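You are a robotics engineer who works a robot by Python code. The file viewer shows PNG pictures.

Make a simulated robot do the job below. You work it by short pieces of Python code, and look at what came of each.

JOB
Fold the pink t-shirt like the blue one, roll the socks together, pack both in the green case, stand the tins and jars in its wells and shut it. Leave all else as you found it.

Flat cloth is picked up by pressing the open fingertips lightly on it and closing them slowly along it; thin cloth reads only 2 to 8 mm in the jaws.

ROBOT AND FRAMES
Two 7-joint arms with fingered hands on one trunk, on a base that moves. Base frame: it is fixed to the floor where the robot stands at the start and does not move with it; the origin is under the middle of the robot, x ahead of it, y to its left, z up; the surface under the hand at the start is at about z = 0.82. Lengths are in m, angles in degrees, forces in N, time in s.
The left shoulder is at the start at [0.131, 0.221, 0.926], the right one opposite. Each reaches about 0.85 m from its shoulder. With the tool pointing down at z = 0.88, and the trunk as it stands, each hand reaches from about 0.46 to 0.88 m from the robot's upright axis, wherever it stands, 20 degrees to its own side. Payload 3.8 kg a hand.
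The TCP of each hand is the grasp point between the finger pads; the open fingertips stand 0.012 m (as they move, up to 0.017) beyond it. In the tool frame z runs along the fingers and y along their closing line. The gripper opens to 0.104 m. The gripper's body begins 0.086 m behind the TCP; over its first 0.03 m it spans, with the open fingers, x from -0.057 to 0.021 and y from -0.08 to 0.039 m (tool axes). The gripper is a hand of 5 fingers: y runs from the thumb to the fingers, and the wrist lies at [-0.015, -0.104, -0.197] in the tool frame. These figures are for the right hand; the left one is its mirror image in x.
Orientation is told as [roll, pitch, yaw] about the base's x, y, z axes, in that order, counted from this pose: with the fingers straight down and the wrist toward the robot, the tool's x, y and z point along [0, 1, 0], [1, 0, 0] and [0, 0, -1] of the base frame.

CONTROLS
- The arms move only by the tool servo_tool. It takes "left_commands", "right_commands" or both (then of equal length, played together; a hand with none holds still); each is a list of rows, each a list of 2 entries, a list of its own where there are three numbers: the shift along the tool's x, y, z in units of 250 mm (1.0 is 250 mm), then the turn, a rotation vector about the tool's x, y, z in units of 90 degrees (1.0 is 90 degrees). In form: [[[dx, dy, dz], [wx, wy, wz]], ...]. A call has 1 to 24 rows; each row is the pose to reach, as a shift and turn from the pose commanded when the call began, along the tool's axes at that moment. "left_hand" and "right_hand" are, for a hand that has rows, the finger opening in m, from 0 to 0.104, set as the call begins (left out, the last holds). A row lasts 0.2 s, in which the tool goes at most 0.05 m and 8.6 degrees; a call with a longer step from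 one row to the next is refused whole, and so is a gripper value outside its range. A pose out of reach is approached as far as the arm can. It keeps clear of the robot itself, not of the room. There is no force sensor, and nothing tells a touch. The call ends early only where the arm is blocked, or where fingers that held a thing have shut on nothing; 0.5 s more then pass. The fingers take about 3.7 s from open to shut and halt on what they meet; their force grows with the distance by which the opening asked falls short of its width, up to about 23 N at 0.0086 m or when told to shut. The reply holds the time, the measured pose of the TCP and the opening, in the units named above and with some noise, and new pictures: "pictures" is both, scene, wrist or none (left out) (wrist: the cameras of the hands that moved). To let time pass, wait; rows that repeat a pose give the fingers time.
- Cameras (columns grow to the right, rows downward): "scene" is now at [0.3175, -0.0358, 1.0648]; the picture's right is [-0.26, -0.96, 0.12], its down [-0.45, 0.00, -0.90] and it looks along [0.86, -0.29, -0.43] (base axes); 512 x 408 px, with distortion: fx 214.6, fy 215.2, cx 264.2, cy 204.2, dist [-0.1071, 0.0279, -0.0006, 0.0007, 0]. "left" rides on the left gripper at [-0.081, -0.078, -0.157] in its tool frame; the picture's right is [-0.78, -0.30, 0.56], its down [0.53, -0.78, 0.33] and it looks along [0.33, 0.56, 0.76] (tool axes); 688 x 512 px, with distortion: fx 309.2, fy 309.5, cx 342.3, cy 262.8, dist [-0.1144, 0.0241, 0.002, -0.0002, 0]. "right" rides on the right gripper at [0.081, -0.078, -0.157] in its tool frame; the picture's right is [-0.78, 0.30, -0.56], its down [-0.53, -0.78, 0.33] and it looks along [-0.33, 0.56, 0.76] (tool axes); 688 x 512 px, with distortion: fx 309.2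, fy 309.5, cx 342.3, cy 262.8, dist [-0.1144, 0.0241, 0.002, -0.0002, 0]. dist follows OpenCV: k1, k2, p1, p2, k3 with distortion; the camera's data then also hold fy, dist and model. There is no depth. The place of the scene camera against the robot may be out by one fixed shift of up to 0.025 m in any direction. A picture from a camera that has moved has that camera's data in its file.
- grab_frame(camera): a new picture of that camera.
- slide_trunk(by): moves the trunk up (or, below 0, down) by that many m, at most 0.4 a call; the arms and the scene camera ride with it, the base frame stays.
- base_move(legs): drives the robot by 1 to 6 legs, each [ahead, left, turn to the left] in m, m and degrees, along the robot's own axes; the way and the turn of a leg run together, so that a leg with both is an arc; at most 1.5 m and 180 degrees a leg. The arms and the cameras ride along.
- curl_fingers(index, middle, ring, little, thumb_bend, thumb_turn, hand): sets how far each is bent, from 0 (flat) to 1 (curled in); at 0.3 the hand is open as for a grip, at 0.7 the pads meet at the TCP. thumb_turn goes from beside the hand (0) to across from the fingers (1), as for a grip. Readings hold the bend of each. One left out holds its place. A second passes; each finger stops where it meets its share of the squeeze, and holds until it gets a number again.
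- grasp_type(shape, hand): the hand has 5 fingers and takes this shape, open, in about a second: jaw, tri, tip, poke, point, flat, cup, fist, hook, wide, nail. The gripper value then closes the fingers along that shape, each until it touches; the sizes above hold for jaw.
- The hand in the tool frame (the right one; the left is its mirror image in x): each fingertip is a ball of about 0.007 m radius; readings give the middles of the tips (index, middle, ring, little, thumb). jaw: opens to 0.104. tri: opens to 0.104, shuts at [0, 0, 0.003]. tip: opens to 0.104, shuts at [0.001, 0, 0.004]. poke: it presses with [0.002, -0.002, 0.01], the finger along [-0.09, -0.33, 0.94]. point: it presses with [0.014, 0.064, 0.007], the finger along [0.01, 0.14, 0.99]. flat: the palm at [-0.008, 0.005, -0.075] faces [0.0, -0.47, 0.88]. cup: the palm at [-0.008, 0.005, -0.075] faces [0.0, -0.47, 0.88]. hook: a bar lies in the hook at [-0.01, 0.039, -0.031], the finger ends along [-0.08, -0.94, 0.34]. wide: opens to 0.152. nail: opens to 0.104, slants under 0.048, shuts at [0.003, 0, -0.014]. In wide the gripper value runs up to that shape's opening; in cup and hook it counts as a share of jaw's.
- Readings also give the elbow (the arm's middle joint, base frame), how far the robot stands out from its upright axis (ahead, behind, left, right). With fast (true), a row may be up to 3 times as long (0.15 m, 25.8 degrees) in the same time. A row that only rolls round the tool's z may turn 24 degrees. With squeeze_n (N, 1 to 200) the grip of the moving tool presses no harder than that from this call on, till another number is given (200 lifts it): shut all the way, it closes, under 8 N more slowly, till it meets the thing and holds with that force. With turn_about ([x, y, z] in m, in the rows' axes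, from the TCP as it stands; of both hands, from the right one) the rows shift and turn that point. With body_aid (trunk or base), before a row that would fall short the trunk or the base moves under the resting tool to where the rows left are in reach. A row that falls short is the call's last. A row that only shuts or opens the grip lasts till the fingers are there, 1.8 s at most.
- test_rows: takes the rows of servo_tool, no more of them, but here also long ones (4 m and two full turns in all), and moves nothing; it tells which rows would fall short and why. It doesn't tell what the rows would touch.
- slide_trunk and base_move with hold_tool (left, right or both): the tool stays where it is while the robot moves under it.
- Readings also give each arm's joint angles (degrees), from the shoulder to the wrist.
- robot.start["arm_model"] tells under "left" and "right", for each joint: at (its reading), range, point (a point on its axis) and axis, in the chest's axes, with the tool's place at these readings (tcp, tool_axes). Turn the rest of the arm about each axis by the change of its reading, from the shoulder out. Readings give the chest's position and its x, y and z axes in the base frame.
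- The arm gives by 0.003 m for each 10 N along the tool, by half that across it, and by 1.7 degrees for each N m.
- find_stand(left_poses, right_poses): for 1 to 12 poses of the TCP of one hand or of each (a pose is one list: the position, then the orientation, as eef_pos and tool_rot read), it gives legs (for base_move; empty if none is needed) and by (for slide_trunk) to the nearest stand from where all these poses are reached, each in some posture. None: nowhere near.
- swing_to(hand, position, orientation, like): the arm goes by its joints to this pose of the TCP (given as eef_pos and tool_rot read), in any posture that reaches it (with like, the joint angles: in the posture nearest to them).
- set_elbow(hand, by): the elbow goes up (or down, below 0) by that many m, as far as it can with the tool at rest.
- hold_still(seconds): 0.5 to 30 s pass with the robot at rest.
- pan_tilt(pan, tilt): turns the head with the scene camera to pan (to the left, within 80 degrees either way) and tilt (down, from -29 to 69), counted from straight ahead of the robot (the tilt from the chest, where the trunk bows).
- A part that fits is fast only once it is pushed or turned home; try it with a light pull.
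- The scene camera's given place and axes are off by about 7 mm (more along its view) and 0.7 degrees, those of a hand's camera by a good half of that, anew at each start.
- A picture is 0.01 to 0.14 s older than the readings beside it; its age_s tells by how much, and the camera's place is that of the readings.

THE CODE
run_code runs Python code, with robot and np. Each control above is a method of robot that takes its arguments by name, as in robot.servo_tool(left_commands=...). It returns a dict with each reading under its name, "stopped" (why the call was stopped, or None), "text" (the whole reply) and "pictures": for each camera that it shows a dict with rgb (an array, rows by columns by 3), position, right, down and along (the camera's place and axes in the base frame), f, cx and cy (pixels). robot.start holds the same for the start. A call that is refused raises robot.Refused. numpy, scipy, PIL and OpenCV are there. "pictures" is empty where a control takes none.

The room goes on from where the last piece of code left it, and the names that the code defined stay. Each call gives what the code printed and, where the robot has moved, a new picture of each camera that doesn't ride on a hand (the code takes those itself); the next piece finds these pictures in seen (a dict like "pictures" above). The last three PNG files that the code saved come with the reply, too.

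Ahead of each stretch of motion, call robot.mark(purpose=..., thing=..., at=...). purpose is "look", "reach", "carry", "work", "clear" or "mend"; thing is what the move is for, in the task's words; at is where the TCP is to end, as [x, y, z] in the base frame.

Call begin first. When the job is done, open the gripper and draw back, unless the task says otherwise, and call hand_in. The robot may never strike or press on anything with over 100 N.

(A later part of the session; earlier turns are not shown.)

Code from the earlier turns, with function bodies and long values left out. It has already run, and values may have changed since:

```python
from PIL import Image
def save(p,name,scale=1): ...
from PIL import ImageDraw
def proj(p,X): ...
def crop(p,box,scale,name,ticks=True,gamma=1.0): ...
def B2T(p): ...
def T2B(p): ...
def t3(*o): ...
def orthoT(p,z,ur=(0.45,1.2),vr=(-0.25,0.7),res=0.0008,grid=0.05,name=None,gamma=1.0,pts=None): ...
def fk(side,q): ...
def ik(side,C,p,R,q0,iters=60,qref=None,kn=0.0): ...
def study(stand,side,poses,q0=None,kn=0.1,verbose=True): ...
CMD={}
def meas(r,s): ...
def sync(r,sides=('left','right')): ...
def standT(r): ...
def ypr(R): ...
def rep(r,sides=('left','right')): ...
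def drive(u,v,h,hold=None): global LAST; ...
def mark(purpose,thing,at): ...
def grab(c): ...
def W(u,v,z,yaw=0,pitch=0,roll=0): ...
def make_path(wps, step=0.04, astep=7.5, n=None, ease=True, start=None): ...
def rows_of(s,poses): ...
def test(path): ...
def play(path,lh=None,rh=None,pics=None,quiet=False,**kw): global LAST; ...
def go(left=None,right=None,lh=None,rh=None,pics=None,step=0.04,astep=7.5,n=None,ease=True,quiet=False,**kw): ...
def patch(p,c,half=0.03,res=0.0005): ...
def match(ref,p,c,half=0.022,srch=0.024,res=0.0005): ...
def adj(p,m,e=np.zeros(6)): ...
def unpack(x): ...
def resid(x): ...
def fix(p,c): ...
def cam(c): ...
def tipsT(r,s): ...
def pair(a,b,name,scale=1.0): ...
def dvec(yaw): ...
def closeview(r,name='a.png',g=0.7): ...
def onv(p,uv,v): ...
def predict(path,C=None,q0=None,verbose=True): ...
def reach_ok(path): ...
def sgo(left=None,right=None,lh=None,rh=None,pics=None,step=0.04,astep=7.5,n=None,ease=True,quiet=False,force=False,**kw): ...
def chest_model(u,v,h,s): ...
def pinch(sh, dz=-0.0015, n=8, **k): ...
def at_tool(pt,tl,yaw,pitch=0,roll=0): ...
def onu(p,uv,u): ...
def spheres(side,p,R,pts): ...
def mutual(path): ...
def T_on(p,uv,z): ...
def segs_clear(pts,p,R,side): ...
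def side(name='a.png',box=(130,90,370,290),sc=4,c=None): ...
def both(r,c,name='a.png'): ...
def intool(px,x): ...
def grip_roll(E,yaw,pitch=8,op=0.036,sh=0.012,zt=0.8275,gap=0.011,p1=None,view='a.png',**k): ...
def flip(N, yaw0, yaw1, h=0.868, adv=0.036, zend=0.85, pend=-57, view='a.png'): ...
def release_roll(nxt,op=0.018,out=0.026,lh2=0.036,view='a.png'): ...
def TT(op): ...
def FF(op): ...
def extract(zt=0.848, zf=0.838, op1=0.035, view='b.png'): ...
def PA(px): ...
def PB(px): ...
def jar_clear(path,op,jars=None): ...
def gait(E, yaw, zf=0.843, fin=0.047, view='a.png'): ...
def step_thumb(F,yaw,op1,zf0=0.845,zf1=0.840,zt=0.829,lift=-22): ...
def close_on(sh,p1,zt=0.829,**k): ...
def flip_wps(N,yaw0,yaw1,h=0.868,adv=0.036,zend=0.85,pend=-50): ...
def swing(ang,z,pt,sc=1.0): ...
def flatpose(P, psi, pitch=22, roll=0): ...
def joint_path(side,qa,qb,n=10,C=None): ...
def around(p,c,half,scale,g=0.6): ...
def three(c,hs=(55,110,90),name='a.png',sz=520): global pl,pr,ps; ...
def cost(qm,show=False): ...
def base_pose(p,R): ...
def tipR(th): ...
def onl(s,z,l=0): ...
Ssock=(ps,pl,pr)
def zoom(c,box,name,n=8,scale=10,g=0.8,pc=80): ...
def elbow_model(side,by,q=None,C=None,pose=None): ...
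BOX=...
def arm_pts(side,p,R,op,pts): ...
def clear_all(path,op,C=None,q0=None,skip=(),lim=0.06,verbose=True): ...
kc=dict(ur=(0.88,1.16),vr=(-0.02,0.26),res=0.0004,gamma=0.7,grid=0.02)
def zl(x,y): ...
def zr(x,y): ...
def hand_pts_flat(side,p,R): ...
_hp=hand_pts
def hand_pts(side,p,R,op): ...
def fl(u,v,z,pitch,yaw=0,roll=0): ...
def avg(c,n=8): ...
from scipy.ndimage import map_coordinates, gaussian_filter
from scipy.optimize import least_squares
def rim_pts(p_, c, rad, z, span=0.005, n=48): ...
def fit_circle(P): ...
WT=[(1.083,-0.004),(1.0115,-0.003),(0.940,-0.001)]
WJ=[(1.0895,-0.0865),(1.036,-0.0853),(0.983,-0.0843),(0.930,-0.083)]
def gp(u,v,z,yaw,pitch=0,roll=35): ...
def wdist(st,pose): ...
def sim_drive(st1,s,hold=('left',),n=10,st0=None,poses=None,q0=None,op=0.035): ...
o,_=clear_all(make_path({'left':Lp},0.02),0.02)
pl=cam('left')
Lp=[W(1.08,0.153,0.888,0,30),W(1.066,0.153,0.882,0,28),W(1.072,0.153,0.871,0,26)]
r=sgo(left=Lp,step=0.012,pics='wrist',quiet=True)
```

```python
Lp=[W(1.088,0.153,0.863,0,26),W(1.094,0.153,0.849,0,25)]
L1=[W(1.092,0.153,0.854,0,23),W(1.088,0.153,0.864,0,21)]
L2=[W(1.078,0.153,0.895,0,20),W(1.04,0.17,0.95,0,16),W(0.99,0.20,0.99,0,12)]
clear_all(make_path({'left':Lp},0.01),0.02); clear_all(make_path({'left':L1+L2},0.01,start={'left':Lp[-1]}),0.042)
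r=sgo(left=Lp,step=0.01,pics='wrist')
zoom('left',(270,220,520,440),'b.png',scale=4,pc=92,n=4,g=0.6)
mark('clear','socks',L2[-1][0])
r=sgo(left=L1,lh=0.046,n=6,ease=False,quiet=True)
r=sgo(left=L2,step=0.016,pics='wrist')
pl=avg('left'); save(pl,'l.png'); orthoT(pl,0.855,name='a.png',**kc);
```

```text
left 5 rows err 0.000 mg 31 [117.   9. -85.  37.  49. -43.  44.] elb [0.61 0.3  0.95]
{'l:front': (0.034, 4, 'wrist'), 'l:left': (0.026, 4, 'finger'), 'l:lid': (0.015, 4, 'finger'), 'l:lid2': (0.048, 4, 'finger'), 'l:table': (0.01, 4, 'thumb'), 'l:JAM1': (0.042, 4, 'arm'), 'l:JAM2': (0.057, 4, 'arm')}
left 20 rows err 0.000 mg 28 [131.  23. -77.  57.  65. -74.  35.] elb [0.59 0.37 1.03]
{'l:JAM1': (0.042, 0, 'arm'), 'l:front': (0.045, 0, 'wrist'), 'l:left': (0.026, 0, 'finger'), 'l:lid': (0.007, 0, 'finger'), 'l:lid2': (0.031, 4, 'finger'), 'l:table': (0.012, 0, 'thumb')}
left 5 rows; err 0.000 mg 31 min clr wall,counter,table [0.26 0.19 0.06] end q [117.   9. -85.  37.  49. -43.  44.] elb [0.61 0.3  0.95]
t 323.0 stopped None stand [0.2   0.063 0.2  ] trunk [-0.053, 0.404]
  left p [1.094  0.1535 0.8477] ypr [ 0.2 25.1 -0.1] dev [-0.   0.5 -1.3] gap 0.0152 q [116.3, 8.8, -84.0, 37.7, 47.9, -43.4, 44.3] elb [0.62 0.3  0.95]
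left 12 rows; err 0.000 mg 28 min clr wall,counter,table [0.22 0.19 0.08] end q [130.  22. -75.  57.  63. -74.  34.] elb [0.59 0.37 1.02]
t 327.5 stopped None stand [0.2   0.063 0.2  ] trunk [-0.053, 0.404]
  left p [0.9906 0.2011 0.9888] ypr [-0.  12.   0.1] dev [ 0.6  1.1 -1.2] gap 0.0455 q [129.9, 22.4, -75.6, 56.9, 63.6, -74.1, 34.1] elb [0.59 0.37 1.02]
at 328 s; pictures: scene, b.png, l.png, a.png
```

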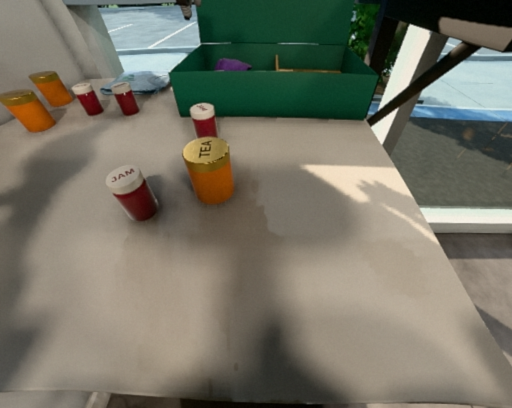

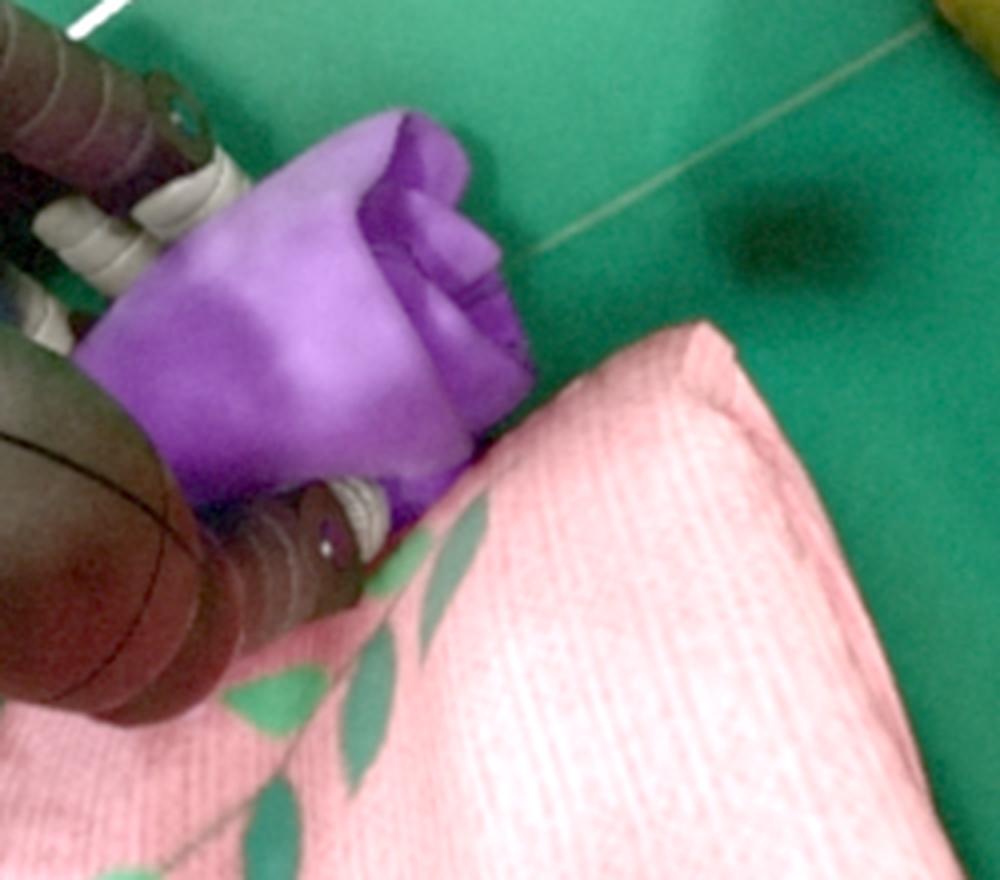

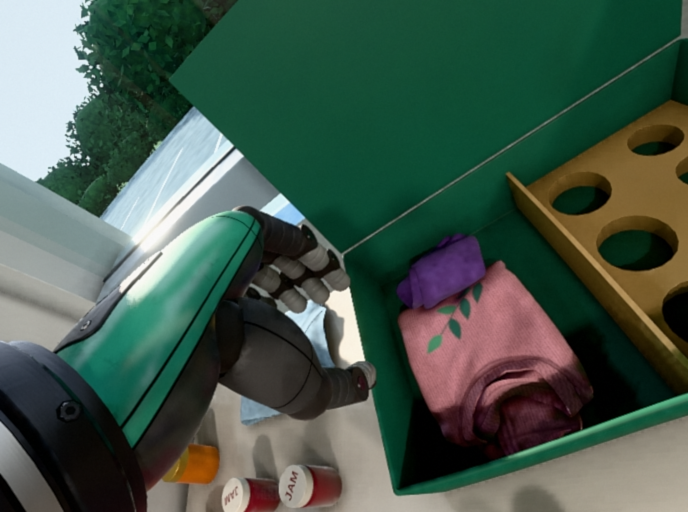

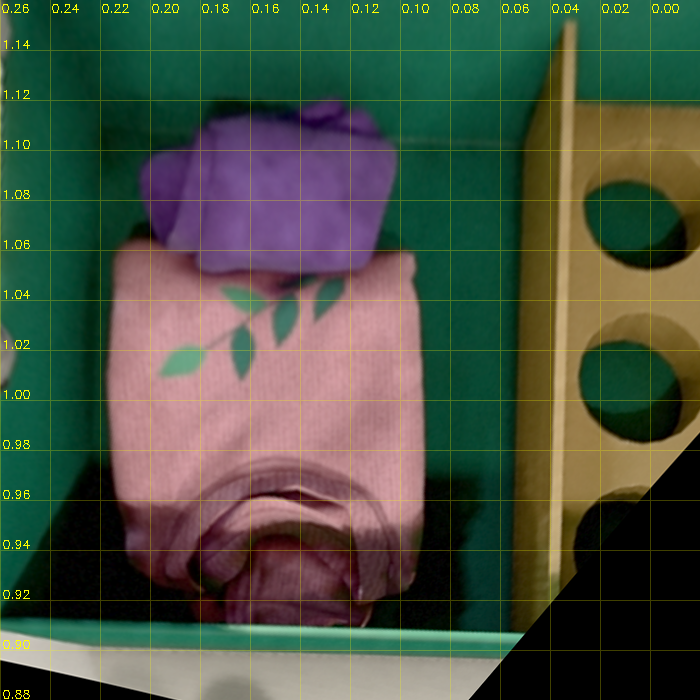

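```python
print('roll top',t3((pl,(477,240)),(avg('scene'),(250,66))),t3((pl,(412,265)),(avg('scene'),(220,59))))
Sx=avg('scene'); Lx=Ssock[1]
crop(Sx,(95,95,255,230),6,'s.png',gamma=0.9)
crop(Lx,(405,190,575,400),4.5,'l.png',gamma=0.8)
```

```text
roll top (array([1.0889, 0.1008, 0.8608]), [0.0013, 0.0013]) (array([1.0929, 0.1715, 0.8767]), [0.0011, 0.0011])
at 328 s; pictures: s.png, l.png
```

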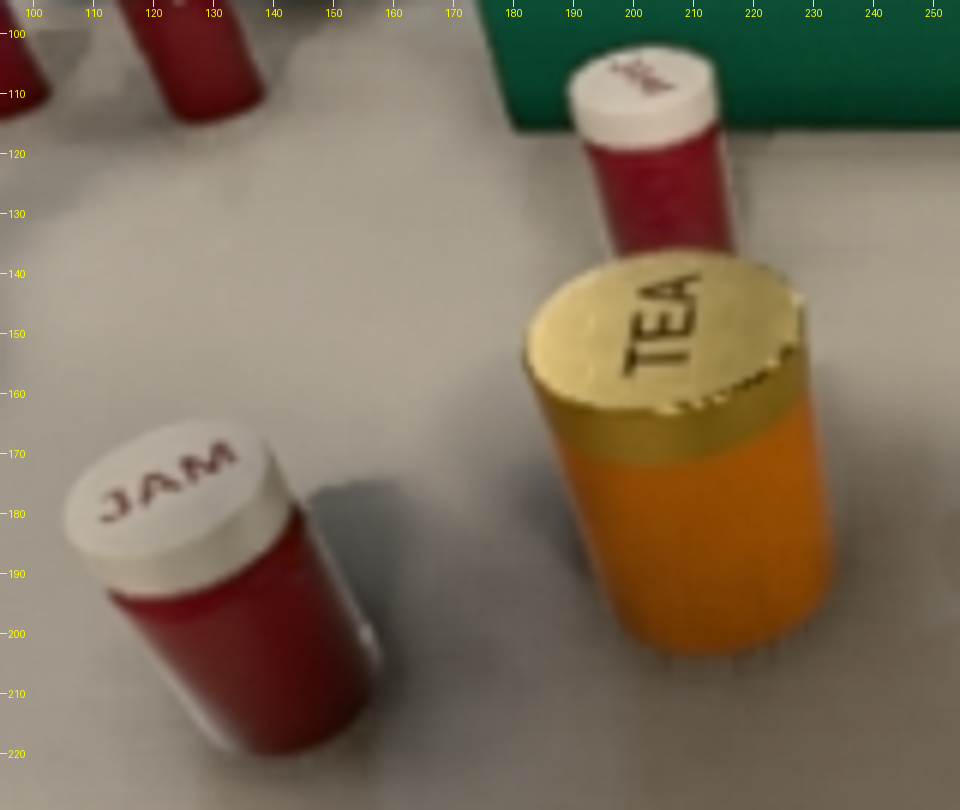

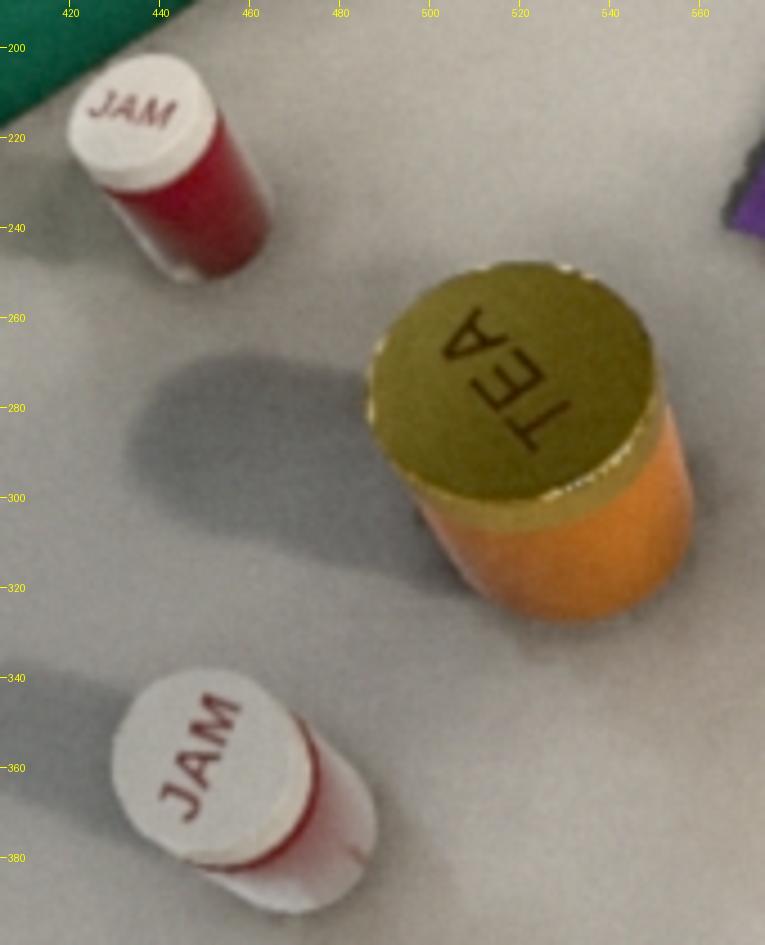

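```python
def fitcyl(p_,top,bot,x0):
    def f(x):
        a=np.array([T_on(p_,t,0.82+x[3]) for t in top]); b=np.array([T_on(p_,t,0.82) for t in bot])
        return np.r_[np.hypot(a[:,0]-x[0],a[:,1]-x[1])-x[2],np.hypot(b[:,0]-x[0],b[:,1]-x[1])-x[2]]
    s=least_squares(f,x0,x_scale=0.01); return s.x.round(4),np.abs(s.fun).max().round(4)
print('TEA s',fitcyl(Sx,[(182,152),(190,141.5),(207,136),(222,139.5),(228.5,147),(222,157),(205,163),(190,160.5)],[(199,198),(206,203),(214,203.5),(224,200.5),(232,193)],[0.69,0.13,0.025,0.07]))
print('TEA l',fitcyl(Lx,[(486.5,277),(495,257.5),(520,247.5),(543,256),(551,272),(541,292),(518,300.5),(497,295)],[(511,320),(530,327.5),(548,321),(558,305)],[0.69,0.13,0.025,0.07]))
print('JAM s',fitcyl(Sx,[(105,181),(111,171),(126,164.5),(138,167.5),(139,174),(130,183),(117,187.5)],[(133,219.5),(142,220.5),(151,216.5),(157,208)],[0.65,0.22,0.018,0.06]))
print('JAM l',fitcyl(Lx,[(429.5,359),(436,343.5),(451,338),(466,344),(470.5,357),(464,373),(450,378.5),(436,374)],[(459,389.5),(471,392.5),(483,386),(488,373)],[0.65,0.22,0.018,0.06]))
print('JAM2 l',fitcyl(Lx,[(419.5,218),(425,206.5),(438,201.5),(449,207),(446,219),(433,225.5)],[(443,250),(450,252),(460,247),(464.5,238)],[0.81,0.165,0.018,0.06]))
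crop(Sx,(0,60,150,140),7,'s.png',gamma=0.9)
```

```text
TEA s (array([0.6901, 0.126 , 0.0223, 0.07  ]), np.float64(0.0054))
TEA l (array([0.6935, 0.1308, 0.0244, 0.07  ]), np.float64(0.0024))
JAM s (array([0.6591, 0.2094, 0.0164, 0.06  ]), np.float64(0.0041))
JAM l (array([0.6596, 0.2148, 0.0178, 0.06  ]), np.float64(0.0012))
JAM2 l (array([0.8167, 0.1615, 0.0172, 0.06  ]), np.float64(0.0029))
at 328 s; pictures: s.png
```

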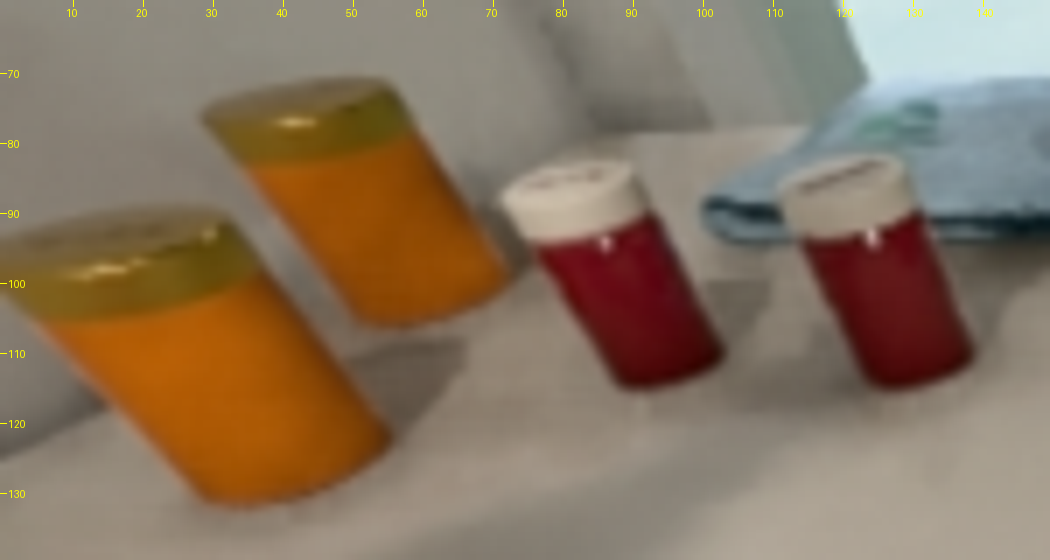

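```python
def rayT(p_,uv):
    o=B2T(np.array(p_['position'],float)); z=o[2]-1.0; X=np.array(T_on(p_,uv,z),float); dd=X-o; return o,dd/abs(dd[2])
def rays(p_,pts): 
    R_=[rayT(p_,t) for t in pts]; return R_[0][0],np.array([x[1] for x in R_])
def fitcyl(p_,top,bot,x0,fixr=None,z0=0.82):
    o,dt=rays(p_,top); _,db=rays(p_,bot)
    def f(x):
        r_,H=(x[2],x[3]) if fixr is None else fixr
        a=o+dt*(o[2]-z0-H); b=o+db*(o[2]-z0)
        return np.r_[np.hypot(a[:,0]-x[0],a[:,1]-x[1])-r_,np.hypot(b[:,0]-x[0],b[:,1]-x[1])-r_]
    s=least_squares(f,x0,x_scale=0.01); return s.x.round(4),float(np.abs(s.fun).max().round(4))
print('TEA s',fitcyl(Sx,[(182,152),(190,141.5),(207,136),(222,139.5),(228.5,147),(222,157),(205,163),(190,160.5)],[(199,198),(206,203),(214,203.5),(224,200.5),(232,193)],[0.69,0.13,0.025,0.07]))
print('TEA l',fitcyl(Lx,[(486.5,277),(495,257.5),(520,247.5),(543,256),(551,272),(541,292),(518,300.5),(497,295)],[(511,320),(530,327.5),(548,321),(558,305)],[0.69,0.13,0.025,0.07]))
print('JAM s',fitcyl(Sx,[(105,181),(111,171),(126,164.5),(138,167.5),(139,174),(130,183),(117,187.5)],[(133,219.5),(142,220.5),(151,216.5),(157,208)],[0.65,0.22,0.018,0.06]))
print('JAM l',fitcyl(Lx,[(429.5,359),(436,343.5),(451,338),(466,344),(470.5,357),(464,373),(450,378.5),(436,374)],[(459,389.5),(471,392.5),(483,386),(488,373)],[0.65,0.22,0.018,0.06]))
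print('JAM2 l',fitcyl(Lx,[(419.5,218),(425,206.5),(438,201.5),(449,207),(446,219),(433,225.5)],[(443,250),(450,252),(460,247),(464.5,238)],[0.81,0.165,0.018,0.06]))
for nm,uv,rad in [('TEA3',(59,106),0.024),('TEA2',(38,131.8),0.024),('JAM4',(94,115),0.017),('JAM3',(129.5,115),0.017)]:
    X=np.array(T_on(Sx,uv,0.82)); o=B2T(np.array(Sx['position'])); dd=(X-o)[:2]; print(nm,(X[:2]+rad*dd/np.linalg.norm(dd)).round(3))
```

```text
TEA s (array([0.6987, 0.1288, 0.0254, 0.0624]), 0.0014)
TEA l (array([0.6968, 0.1301, 0.0256, 0.0626]), 0.0006)
JAM s (array([0.6636, 0.2137, 0.0182, 0.0549]), 0.0006)
JAM l (array([0.6609, 0.2155, 0.0183, 0.0558]), 0.0008)
JAM2 l (array([0.82  , 0.1616, 0.0182, 0.0557]), 0.0012)
TEA3 [1.    0.576]
TEA2 [0.878 0.537]
JAM4 [0.941 0.446]
JAM3 [0.935 0.357]
at 328 s; pictures: none, as the robot has not moved
```

```python
DIM={'T':(0.0252,0.0625),'J':(0.0181,0.0555)}
JARS={'TEA1':(0.697,0.130,0.0255,0.883),'JAM1':(0.661,0.215,0.0185,0.876),'JAM2':(0.82,0.162,0.0185,0.876),'JAM3':(0.935,0.355,0.0185,0.876),'JAM4':(0.941,0.443,0.0185,0.876),'TEA2':(0.878,0.537,0.0255,0.883),'TEA3':(1.0,0.576,0.0255,0.883)}
BOX['lid']=((1.124,-0.137,0.82),(1.19,0.237,0.95)); BOX['right']=((0.899,-0.135,0.82),(1.14,-0.128,0.902)); BOX['div']=((0.906,0.034,0.82),(1.134,0.04,0.876))
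def outline(p_,b,ax,r_,H,n=14):
    # silhouette points and outward directions (3D) of a cylinder with bottom centre b and axis ax
    o=B2T(np.array(p_['position'],float)); ax=ax/np.linalg.norm(ax); w=o-b; w=w-ax*(w@ax); D=np.linalg.norm(w); e1=w/D; e2=np.cross(ax,e1); a0=np.arccos(min(0.99,r_/D))
    P=[];N=[];K=[]
    for a in np.linspace(-a0*0.92,a0*0.92,n): nn=np.cos(a)*e1+np.sin(a)*e2; P.append(b+r_*nn); N.append(nn); K.append(0)
    for a in np.linspace(a0*1.06,2*np.pi-a0*1.06,n+4): nn=np.cos(a)*e1+np.sin(a)*e2; P.append(b+H*ax+r_*nn); N.append(nn); K.append(1)
    for sg in (-1,1):
        nn=np.cos(a0)*e1+sg*np.sin(a0)*e2
        for t in np.linspace(0.06,0.94,n): P.append(b+t*H*ax+r_*nn); N.append(nn); K.append(2)
    return np.array(P),np.array(N),np.array(K),ax
def edge_search(p_,uv,nrm,span):
    img=p_.get('_f')
    if img is None: img=p_['_f']=gaussian_filter(np.sqrt(p_['rgb'].astype(float)),(0.7,0.7,0))
    ts=np.linspace(-span,span,int(span*8)+1); G=uv[:,None]+ts[None,:,None]*nrm[:,None]
    val=np.stack([map_coordinates(img[...,c],[G[...,1],G[...,0]],order=1,mode='nearest') for c in range(3)],-1)
    g=np.linalg.norm(val[:,4:]-val[:,:-4],axis=2); g=g*np.exp(-0.5*(ts[2:-2]/(span*0.9))**2); j=np.argmax(g,1)
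    return ts[2:-2][j],g[np.arange(len(j)),j]
def fit_item(p_,kind,x0,free=(0,1),spans=(9,5,3,2),name=None,use=(0,1,2),mask=None):
    # x: bottom centre (3), axis tilt (2)
    r_,H=DIM[kind]; x=np.array(list(x0)+[0,0][:5-len(x0)],float); free=list(free)
    def geo(x):
        P,N,K,ax=outline(p_,x[:3],np.array([x[3],x[4],1.]),r_,H); uv=proj(p_,T2B(P)); T=np.where((K==2)[:,None],ax,np.cross(ax,N))
        tg=proj(p_,T2B(P+1e-4*T))-uv; nr=np.stack([tg[:,1],-tg[:,0]],1); nr/=np.linalg.norm(nr,axis=1)[:,None]
        return uv,nr,K
    for sp in spans:
        uv,nr,K=geo(x); off,g=edge_search(p_,uv,nr,sp); tgt=uv+off[:,None]*nr; ok=(g>0.25)&np.isin(K,use)
        if mask is not None: ok&=mask(uv)
        def f(y):
            xx=x.copy(); xx[free]=y; return ((geo(xx)[0]-tgt)*nr).sum(1)[ok]
        s=least_squares(f,x[free],loss='cauchy',f_scale=max(0.5,sp/6),x_scale=np.array([.001,.001,.001,.02,.02])[free],diff_step=None); x[free]=s.x
    res=np.abs(s.fun)
    if name:
        uv,nr,K=geo(x); c=uv.mean(0); h=int(np.abs(uv-c).max()+25); x0_,y0_=int(c[0]-h),int(c[1]-h); k=700/(2*h)
        im=Image.fromarray((255*(p_['rgb']/255.)**0.7).astype(np.uint8)).crop((x0_,y0_,x0_+2*h,y0_+2*h)).resize((700,700),Image.BICUBIC); dr=ImageDraw.Draw(im)
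        for q_,o_ in zip(uv,ok): a,b=(q_[0]-x0_+.5)*k,(q_[1]-y0_+.5)*k; dr.ellipse([a-1.5,b-1.5,a+1.5,b+1.5],fill=(0,255,255) if o_ else (255,0,255))
        im.save(name)
    return x,round(float(np.median(res)),2),int((res<1).sum()),len(res)
print(fit_item(Lx,'T',(0.697,0.130,0.82),free=(0,1,2),name='a.png'))
g=gp(1.0,0.576,0.8695,-15,0,35)
Lw=[W(0.975,0.36,0.995,-8,8,15),(g[0]+[-0.012,-0.01,0.055],g[1])]
o,qe=clear_all(make_path({'left':Lw},0.04),0.07); clear_all(make_path({'left':[g]},0.02,start={'left':Lw[-1]}),0.07,q0=qe,skip=('TEA3',))
```

```text
(array([0.6939, 0.131 , 0.8245, 0.    , 0.    ]), 0.29, 58, 60)
left 11 rows err 0.000 mg 38 [127.  43. -81.  44.  64. -63. -26.] elb [0.55 0.46 0.99]
{'l:TEA2': (0.058, 9, 'thumb'), 'l:TEA3': (0.032, 10, 'finger'), 'l:wall': (0.059, 10, 'finger')}
left 4 rows err 0.000 mg 39 [121.  43. -81.  42.  65. -57. -25.] elb [0.55 0.46 0.97]
{'l:TEA2': (0.038, 3, 'thumb'), 'l:wall': (0.049, 3, 'finger'), 'l:table': (0.037, 3, 'finger')}
at 328 s; pictures: a.png
```

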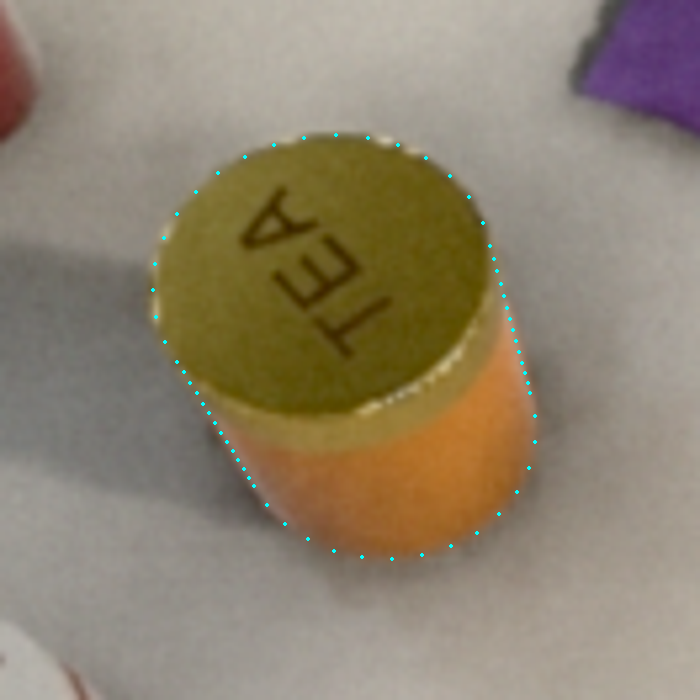

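```python
mark('reach','tins and jars',g[0])
r=robot.grasp_type(shape='tri',hand='left'); LAST=r; print(r['left_fingertips'])
r=sgo(left=Lw,lh=0.072,step=0.04,pics='wrist'); print(r['left_fingertips'])
pl=avg('left',3); save(pl,'l.png')
x3=fit_item(pl,'T',(1.0,0.576,0.82),spans=(14,8,4,2),name='a.png'); print(x3, fit_item(pl,'T',x3[0],free=(0,1,2),spans=(3,2)))
```

```text
[[-0.009, 0.0582, 0.0036], [0.0089, 0.0578, 0.0039], [0.0252, -0.0072, -0.0529], [0.0373, -0.0096, -0.0573], [-0.0001, -0.0593, 0.001]]
left 11 rows; err 0.000 mg 38 min clr wall,counter,table [0.06 0.27 0.1 ] end q [127.  43. -81.  44.  64. -63. -26.] elb [0.55 0.46 0.99]
t 331.2 stopped None stand [0.2   0.063 0.2  ] trunk [-0.053, 0.404]
  left p [0.9876 0.5635 0.9248] ypr [-14.9  -0.3  34.9] dev [ 0.6  1.3 -1.8] gap 0.0725 q [126.6, 42.7, -81.0, 42.6, 64.9, -63.0, -26.0] elb [0.55 0.46 0.99]
[[-0.0086, 0.0434, 0.0038], [0.0092, 0.0429, 0.0037], [0.0253, -0.0072, -0.055], [0.0353, -0.0083, -0.0614], [-0.0004, -0.0439, 0.0028]]
(array([1.0098, 0.5815, 0.82  , 0.    , 0.    ]), 0.25, 59, 60) (array([1.0101, 0.5819, 0.8197, 0.    , 0.    ]), 0.28, 60, 60)
at 331 s; pictures: scene, l.png, a.png
```

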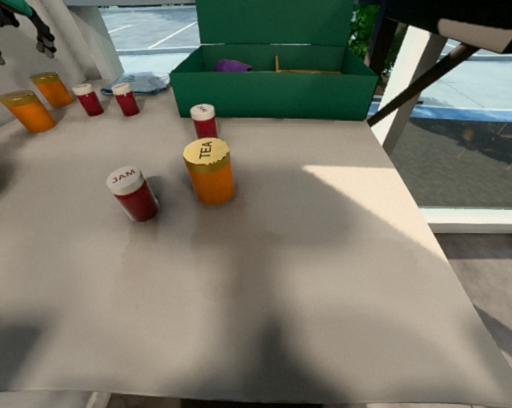

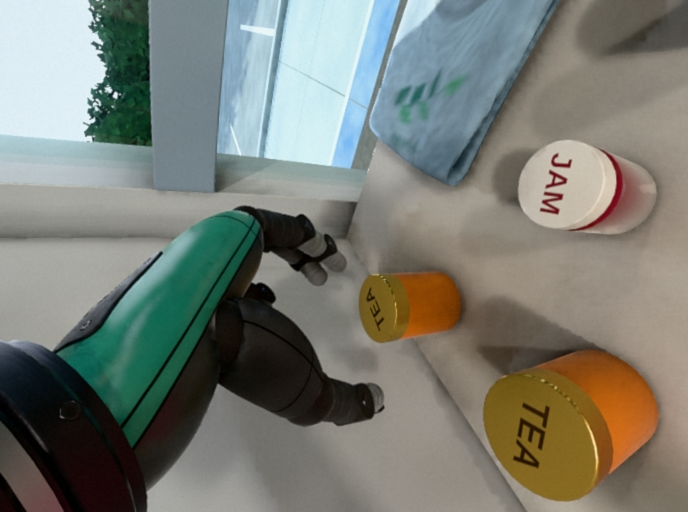

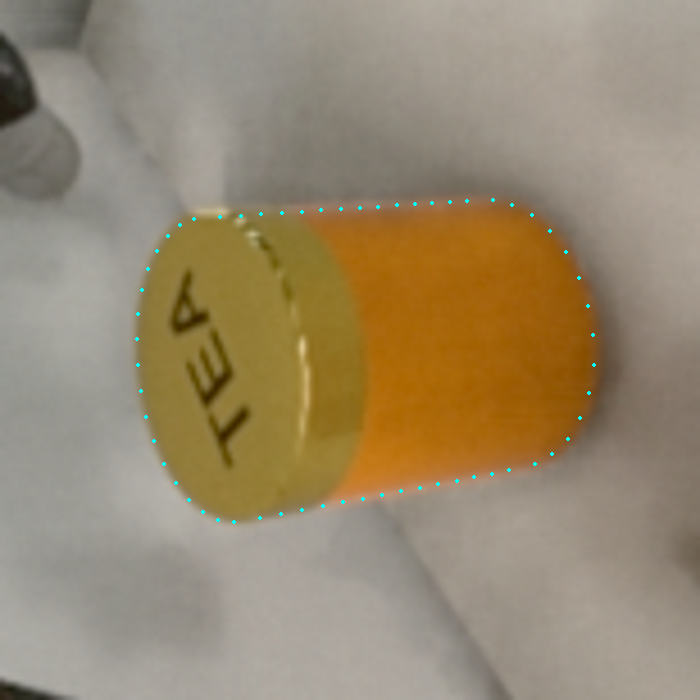

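```python
pre=pl
print('TEA2',fit_item(pl,'T',(0.885,0.54,0.82),spans=(25,12,6,3,2)), 'JAM4',fit_item(pl,'J',(0.945,0.447,0.82),spans=(20,10,5,2)))
GP=np.array([0.0,0,0.0035])
def hand_pts_tri(side,p,R,op):
    P_=[];Rr=[]; yf=op/2+.0075
    def seg(a_,b_,r0,r1,n=4):
        for t in np.linspace(0,1,n): P_.append(np.array(a_)*(1-t)+np.array(b_)*t); Rr.append(r0*(1-t)+r1*t)
    for xf in (-.009,.009):
        pip=(xf*.9,min(.066,yf+.011),-.032); mcp=(xf*.8+.002,.028,-.079)
        seg((xf,yf,.004),pip,.0072,.009); seg(pip,mcp,.009,.011); seg(mcp,(.015+(xf-.018)*.6,-.04,-.135),.012,.018)
    for xf,dz in ((.026,0),(.04,-.008)):
        pip=(xf,.018,-.036+dz); mcp=(xf*1.08,.028,-.08+dz*.3)
        seg((xf,-.007,-.054),pip,.0075,.009); seg(pip,mcp,.009,.011); seg(mcp,(.015+(xf-.018)*.6,-.04,-.135),.012,.018)
    ip=(0,-yf-.005,-.016); tm=(0,-.03-.28*op,-.049)
    seg((0,-yf,.003),ip,.0072,.009); seg(ip,tm,.009,.012); seg(tm,(0,-.04,-.09),.014,.022)
    seg((.015,-.06,-.14),(.015,-.104,-.197),.04,.045); seg((-.081,-.085,-.165),(-.03,-.085,-.165),.028,.012)
    return p+np.array(P_)@R.T,np.array(Rr)
def hand_pts(side,p,R,op): return hand_pts_flat(side,p,R) if op=='flat' else hand_pts_tri(side,p,R,op) if side=='left' and LAST['left_shape']=='tri' else _hp(side,p,R,op)
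def finger_mask(p_):
    r_=LAST; pt,Rt=meas(r_,'left'); c,rr=hand_pts('left',pt,Rt,r_['left_finger_gap']); o=B2T(np.array(p_['position']))
    idx=[i for i in range(60) if i%12<8 or i>=48]; uvs=proj(p_,T2B(c[idx])); rp=rr[idx]/np.linalg.norm(c[idx]-o,axis=1)*309+4
    return lambda uv:(np.linalg.norm(uv[:,None]-uvs[None],axis=2)>rp[None]).all(1)
X=x3[0]
g=gp(X[0],X[1],0.8695,-15,0,35)
Lw=[(g[0]+[-0.003,-0.002,0.028],g[1]),g]
o,_=clear_all(make_path({'left':Lw},0.02),0.072)
r=sgo(left=Lw,step=0.02,quiet=True)
pl=avg('left',3); print('before',fit_item(pl,'T',X[:3],spans=(6,3,2),mask=finger_mask(pl)),fit_item(pl,'T',X[:3],free=(0,1,2),spans=(6,3,2),mask=finger_mask(pl)))
r=play({'left':[g]*6},lh=0.0,squeeze_n=12); print(r['left_fingertips'])
pl=avg('left',3); xg=fit_item(pl,'T',X[:3],free=(0,1,2,3,4),spans=(6,3,2),mask=finger_mask(pl),name='a.png'); print(xg)
```

```text
TEA2 (array([0.8865, 0.5386, 0.82  , 0.    , 0.    ]), 0.53, 43, 60) JAM4 (array([0.9437, 0.4502, 0.82  , 0.    , 0.    ]), 0.52, 45, 60)
left 5 rows err 0.000 mg 27 [121.  38. -80.  31.  67. -55. -31.] elb [0.57 0.44 0.98]
{'l:TEA3': (0.004, 4, 'thumb'), 'l:wall': (0.045, 3, 'thumb'), 'l:TEA2': (0.049, 4, 'thumb'), 'l:table': (0.037, 4, 'finger')}
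before (array([1.0094, 0.5799, 0.82  , 0.    , 0.    ]), 0.24, 51, 56) (array([1.0098, 0.5804, 0.8195, 0.    , 0.    ]), 0.22, 53, 56)
t 335.4 stopped None stand [0.2   0.063 0.2  ] trunk [-0.053, 0.404]
  left p [1.0099 0.5801 0.8705] ypr [-14.9  -0.2  34.9] dev [ 0.6  0.5 -1.9] gap 0.0429 q [121.1, 37.3, -79.0, 30.3, 66.0, -55.2, -31.8] elb [0.57 0.44 0.98]
[[-0.0084, 0.0257, 0.0053], [0.0089, 0.0263, 0.0042], [0.0252, -0.0055, -0.0636], [0.0365, -0.0062, -0.0697], [-0.0002, -0.0337, 0.0034]]
code171:27: RuntimeWarning: invalid value encountered in divide
  tg=proj(p_,T2B(P+1e-4*T))-uv; nr=np.stack([tg[:,1],-tg[:,0]],1); nr/=np.linalg.norm(nr,axis=1)[:,None]
(array([ 1.0081,  0.5858,  0.8188, -0.1199, -0.0894]), 0.27, 35, 40)
at 335 s; pictures: scene, a.png
```

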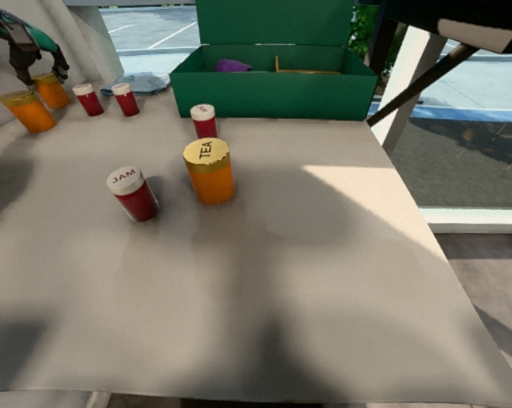

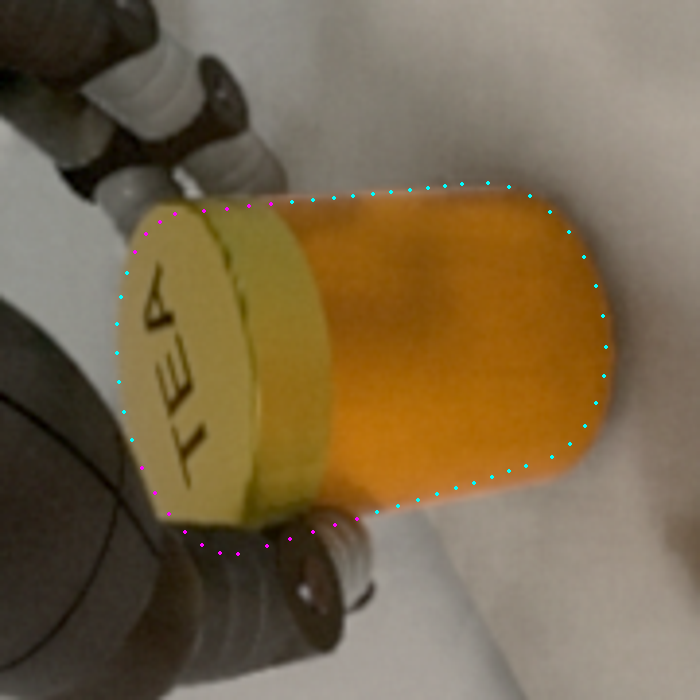

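```python
g0=CMD['left']
mark('carry','tins and jars',(WT[0][0],WT[0][1],0.874))
r=sgo(left=[(g0[0]+[-0.002,-0.002,0.03],g0[1]),(g0[0]+[-0.03,-0.04,0.11],g0[1])],step=0.03); print(r['left_fingertips'])
def finger_mask(p_,grow=0.0):
    r_=LAST; pt,Rt=meas(r_,'left'); c,rr=hand_pts('left',pt,Rt,r_['left_finger_gap']); o=B2T(np.array(p_['position']))
    idx=list(range(48,60)); uvs=proj(p_,T2B(c[idx])); rp=rr[idx]/np.linalg.norm(c[idx]-o,axis=1)*309+grow
    return lambda uv:(np.linalg.norm(uv[:,None]-uvs[None],axis=2)>rp[None]).all(1)
def inhand(kind,depth,name='a.png',n=4):
    p_=avg('left',n); pt,Rt=meas(LAST,'left'); ft=np.array(LAST['left_fingertips']); yc=((ft[0,1]+ft[1,1])/2+ft[4,1])/2+0.0004
    b=pt+Rt@np.array([0,yc,0.0035])-[0,0,depth]; m=finger_mask(p_)
    x=fit_item(p_,kind,b,free=(0,1,2),spans=(6,4,2),mask=m)
    x2=fit_item(p_,kind,x[0],free=(0,1,2,3,4),spans=(3,2,2),mask=m,name=name)
    print('bottom - nominal (mm)',((x[0][:3]-b)*1000).round(1),x[1:],'with tilt',((x2[0][:3]-b)*1000).round(1),np.degrees(x2[0][3:]).round(1),x2[1:])
    ax=np.array([*x2[0][3:],1]); ax/=np.linalg.norm(ax)
    return Rt.T@(x2[0][:3]-pt),Rt.T@ax
bt,at_=inhand('T',0.0495); print(bt,at_)
```

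```text
left 6 rows; err 0.000 mg 25 min clr wall,counter,table [0.04 0.5  0.09] end q [132.  40. -80.  42.  64. -69. -26.] elb [0.55 0.45 1.02]
t 337.0 stopped None stand [0.2   0.063 0.2  ] trunk [-0.053, 0.404]
  left p [0.9796 0.5402 0.9807] ypr [-14.8  -0.2  35. ] dev [ 0.3  0.6 -1.7] gap 0.0425 q [133.2, 39.7, -82.5, 41.4, 65.6, -68.5, -25.8] elb [0.55 0.45 1.02]
[[-0.0086, 0.0267, 0.0033], [0.0089, 0.0263, 0.0042], [0.0252, -0.0037, -0.0659], [0.0371, -0.0055, -0.0715], [-0.0009, -0.0331, 0.0028]]
bottom - nominal (mm) [-4.5 -1.2  2.8] (0.28, 42, 49) with tilt [-4.3  0.5  2.3] [ 0.3 -3.3] (0.21, 48, 49)
[-0.0276 -0.007   0.0418] [ 0.5277  0.0158 -0.8493]
at 337 s; pictures: scene, a.png
```

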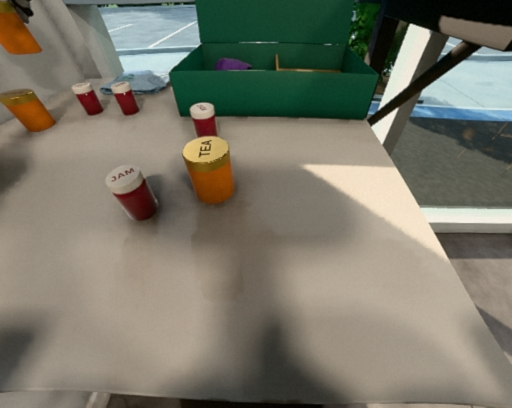

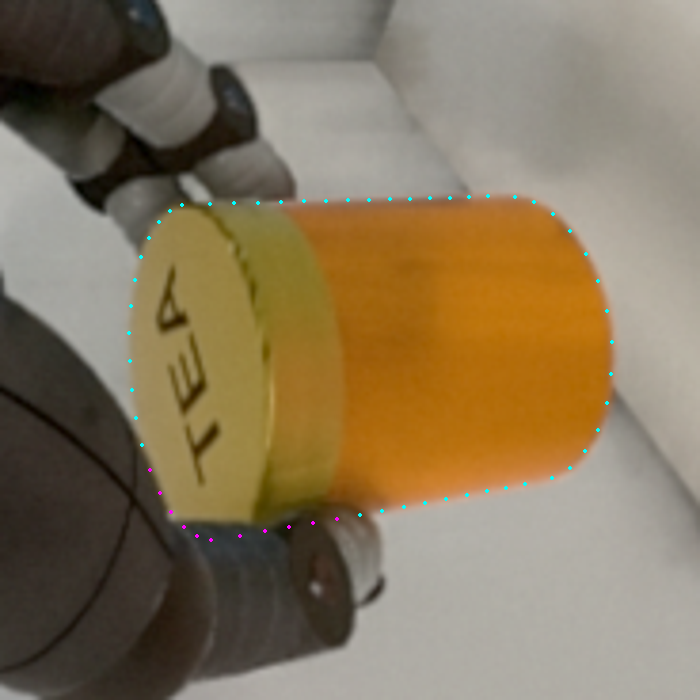

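```python
for st in [(0.155,-0.005,-32),(0.15,0.0,-36)]:
    q,Cn,pe=sim_drive(st,0.01,hold=(),op=0.045); print(pe['left'][0].round(3),np.round(ypr(pe['left'][1])))
    for nm,w,z,yw,rl,op in [('WT0',WT[0],0.873,-47,35,0.052),('WJ0',WJ[0],0.867,-52,35,0.04),('WJ0',WJ[0],0.867,-45,38,0.04)]:
        pth=make_path({'left':[gp(*w,z+0.04,yw,0,rl),gp(*w,z,yw,0,rl)]},0.02,start={'left':pe['left']}); print(nm,round(wdist((*st,0.01),gp(*w,z+0.04,yw,0,rl)),3)); clear_all(pth,op,Cn,q,skip=('TEA3',),lim=0.04)
```

```text
drive {'l:lid': (0.028, np.float64(0.7), 'finger'), 'l:lid2': (0.028, np.float64(0.8), 'finger'), 'l:left': (0.065, np.float64(0.5), 'finger'), 'l:counter': (0.062, np.float64(1.0), 'cam')} {'left': [133.0, 40.0, -82.0, 41.0, 66.0, -68.0, -26.0], 'right': [10.0, 42.0, 71.0, 133.0, 118.0, -112.0, -26.0]} right tcp [ 0.24 -0.47  0.87]
[ 1.071 -0.015  0.982] [-47.  -0.  35.]
WT0 0.589
left 7 rows err 0.000 mg 37 [123.  49. -85.  54.  64. -60. -18.] elb [0.66 0.17 0.97]
{'l:lid': (0.005, 3, 'finger'), 'l:lid2': (0.027, 2, 'finger'), 'l:div': (0.006, 6, 'thumb'), 'l:front': (0.035, 6, 'cam')}
WJ0 0.612
left 9 rows err 0.000 mg 28 [122.  35. -83.  40.  66. -56. -23.] elb [0.67 0.1  0.98]
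{'l:lid': (0.004, 5, 'finger'), 'l:lid2': (0.027, 3, 'finger'), 'l:counter': (0.0, 5, 'finger'), 'l:right': (-0.009, 7, 'finger'), 'l:front': (0.029, 8, 'cam'), 'l:TEA1': (0.039, 8, 'arm'), 'l:table': (0.034, 8, 'finger')}
WJ0 0.611
left 9 rows err 0.000 mg 28 [123.  32. -87.  40.  59. -58. -12.] elb [0.67 0.09 0.98]
{'l:lid': (0.003, 8, 'finger'), 'l:lid2': (0.026, 4, 'finger'), 'l:counter': (-0.021, 6, 'cam'), 'l:right': (-0.009, 7, 'finger'), 'l:front': (0.021, 8, 'cam'), 'l:table': (0.034, 8, 'finger')}
drive {'l:left': (0.065, np.float64(0.5), 'finger'), 'l:lid': (0.027, np.float64(0.6), 'finger'), 'l:lid2': (0.027, np.float64(0.7), 'finger'), 'l:counter': (0.013, np.float64(1.0), 'finger'), 'l:right': (0.069, np.float64(1.0), 'finger')} {'left': [133.0, 40.0, -82.0, 41.0, 66.0, -68.0, -26.0], 'right': [10.0, 42.0, 71.0, 133.0, 118.0, -112.0, -26.0]} right tcp [ 0.2  -0.47  0.87]
[ 1.063 -0.074  0.982] [-51.  -0.  35.]
WT0 0.584
left 9 rows err 0.000 mg 37 [123.  55. -85.  56.  63. -60. -18.] elb [0.66 0.17 0.97]
{'l:lid': (0.005, 5, 'finger'), 'l:counter': (0.022, 0, 'finger'), 'l:lid2': (0.028, 4, 'finger'), 'l:div': (0.006, 8, 'thumb'), 'l:TEA1': (0.038, 8, 'arm'), 'l:front': (0.035, 8, 'cam')}
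WJ0 0.606
left 7 rows err 0.000 mg 33 [122.  42. -84.  44.  65. -57. -22.] elb [0.67 0.11 0.97]
{'l:lid': (0.004, 4, 'finger'), 'l:counter': (-0.0, 3, 'finger'), 'l:lid2': (0.029, 2, 'finger'), 'l:right': (-0.009, 5, 'finger'), 'l:front': (0.029, 6, 'cam'), 'l:TEA1': (0.036, 6, 'arm'), 'l:table': (0.034, 6, 'finger')}
WJ0 0.605
left 7 rows err 0.000 mg 34 [123.  40. -88.  44.  58. -59. -11.] elb [0.67 0.1  0.98]
{'l:lid': (0.003, 6, 'finger'), 'l:counter': (-0.021, 4, 'cam'), 'l:lid2': (0.028, 2, 'finger'), 'l:right': (-0.009, 5, 'finger'), 'l:front': (0.021, 6, 'cam'), 'l:table': (0.034, 6, 'finger')}
at 337 s; pictures: none, as the robot has not moved
```

```python
pl=avg('left',3); crop(pl,(250,200,470,420),4,'l.png',gamma=0.7)
crop(Ssock[0],(295,60,400,185),7,'a.png',gamma=0.6)
crop(Sx,(340,0,512,135),5,'s.png',gamma=0.45)
```

```text
at 337 s; pictures: l.png, a.png, s.png
```

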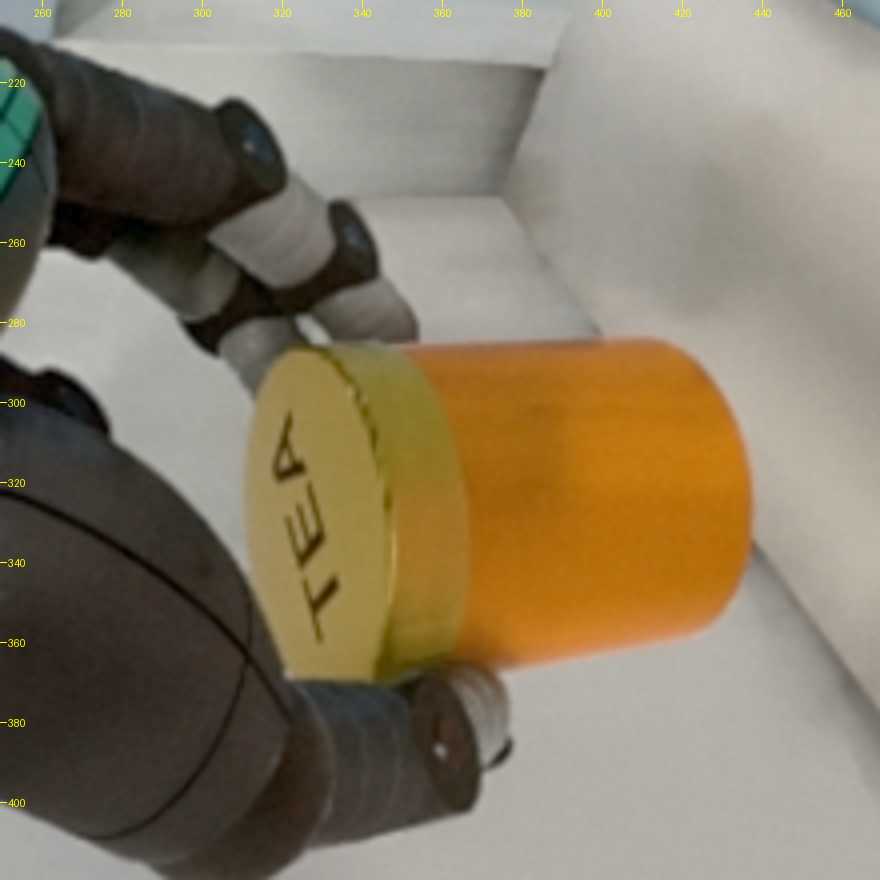

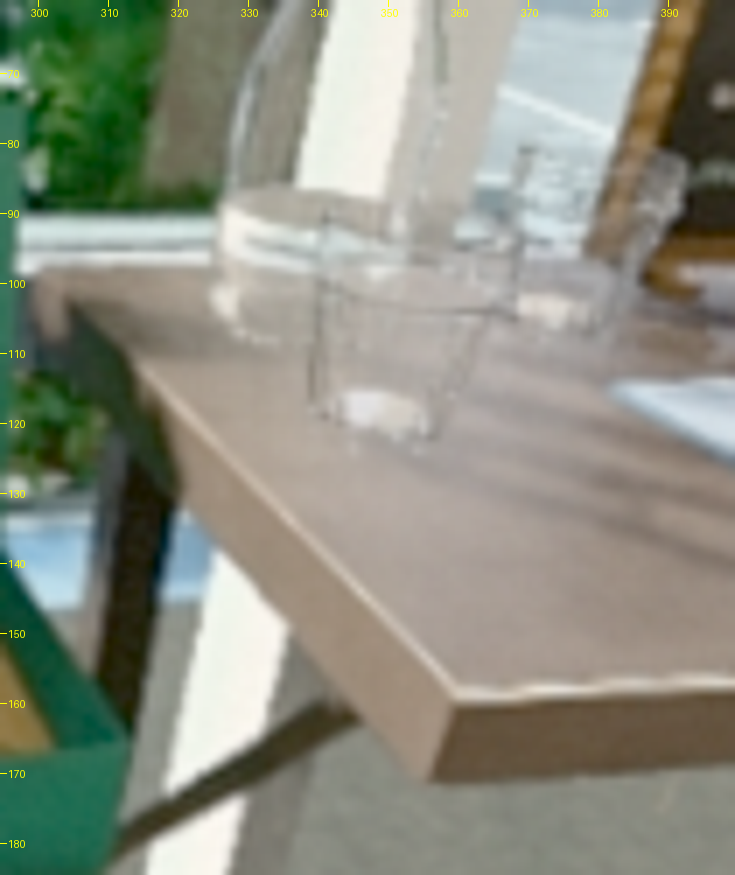

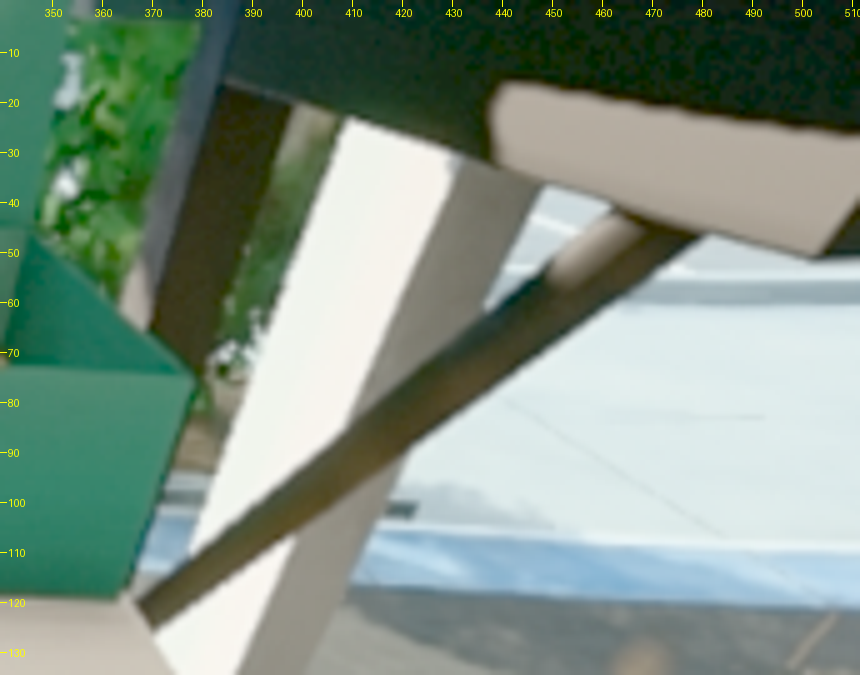

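```python
pt,Rt=meas(LAST,'left')
def on_tool_x(p_,uv,x):
    o,dd=rayT(p_,uv); o_=Rt.T@(o-pt); d_=Rt.T@dd
    return (o_+d_*(x-o_[0])/d_[0]).round(4)
def ray_any(p_,uv):
    s=least_squares(lambda ab:proj(p_,np.array(p_['position'])+np.array(p_['along'])+ab[0]*np.array(p_['right'])+ab[1]*np.array(p_['down']))-uv,[0,0],diff_step=None,x_scale=0.1,jac='3-point')
    dd=B2T(np.array(p_['along'])+s.x[0]*np.array(p_['right'])+s.x[1]*np.array(p_['down'])); return B2T(np.array(p_['position'],float)),dd/np.linalg.norm(dd)
for nm,uv,x in [('PIP',(311.5,236),-0.017),('DIP',(337.5,259),-0.0165),('thumb IP',(359.5,386),-0.009)]:
    o,dd=ray_any(pl,np.array(uv)); o_=Rt.T@(o-pt); d_=Rt.T@dd; print(nm,(o_+d_*(x-o_[0])/d_[0]).round(4))
r=robot.pan_tilt(pan=-10,tilt=-5); LAST=r; Sy=avg('scene',4); crop(Sy,(270,60,512,260),4,'s.png',gamma=0.5)
```

```text
PIP [-0.017   0.0381 -0.0351]
DIP [-0.0165  0.0319 -0.0109]
thumb IP [-0.009  -0.0453 -0.0217]
at 338 s; pictures: scene, s.png
```

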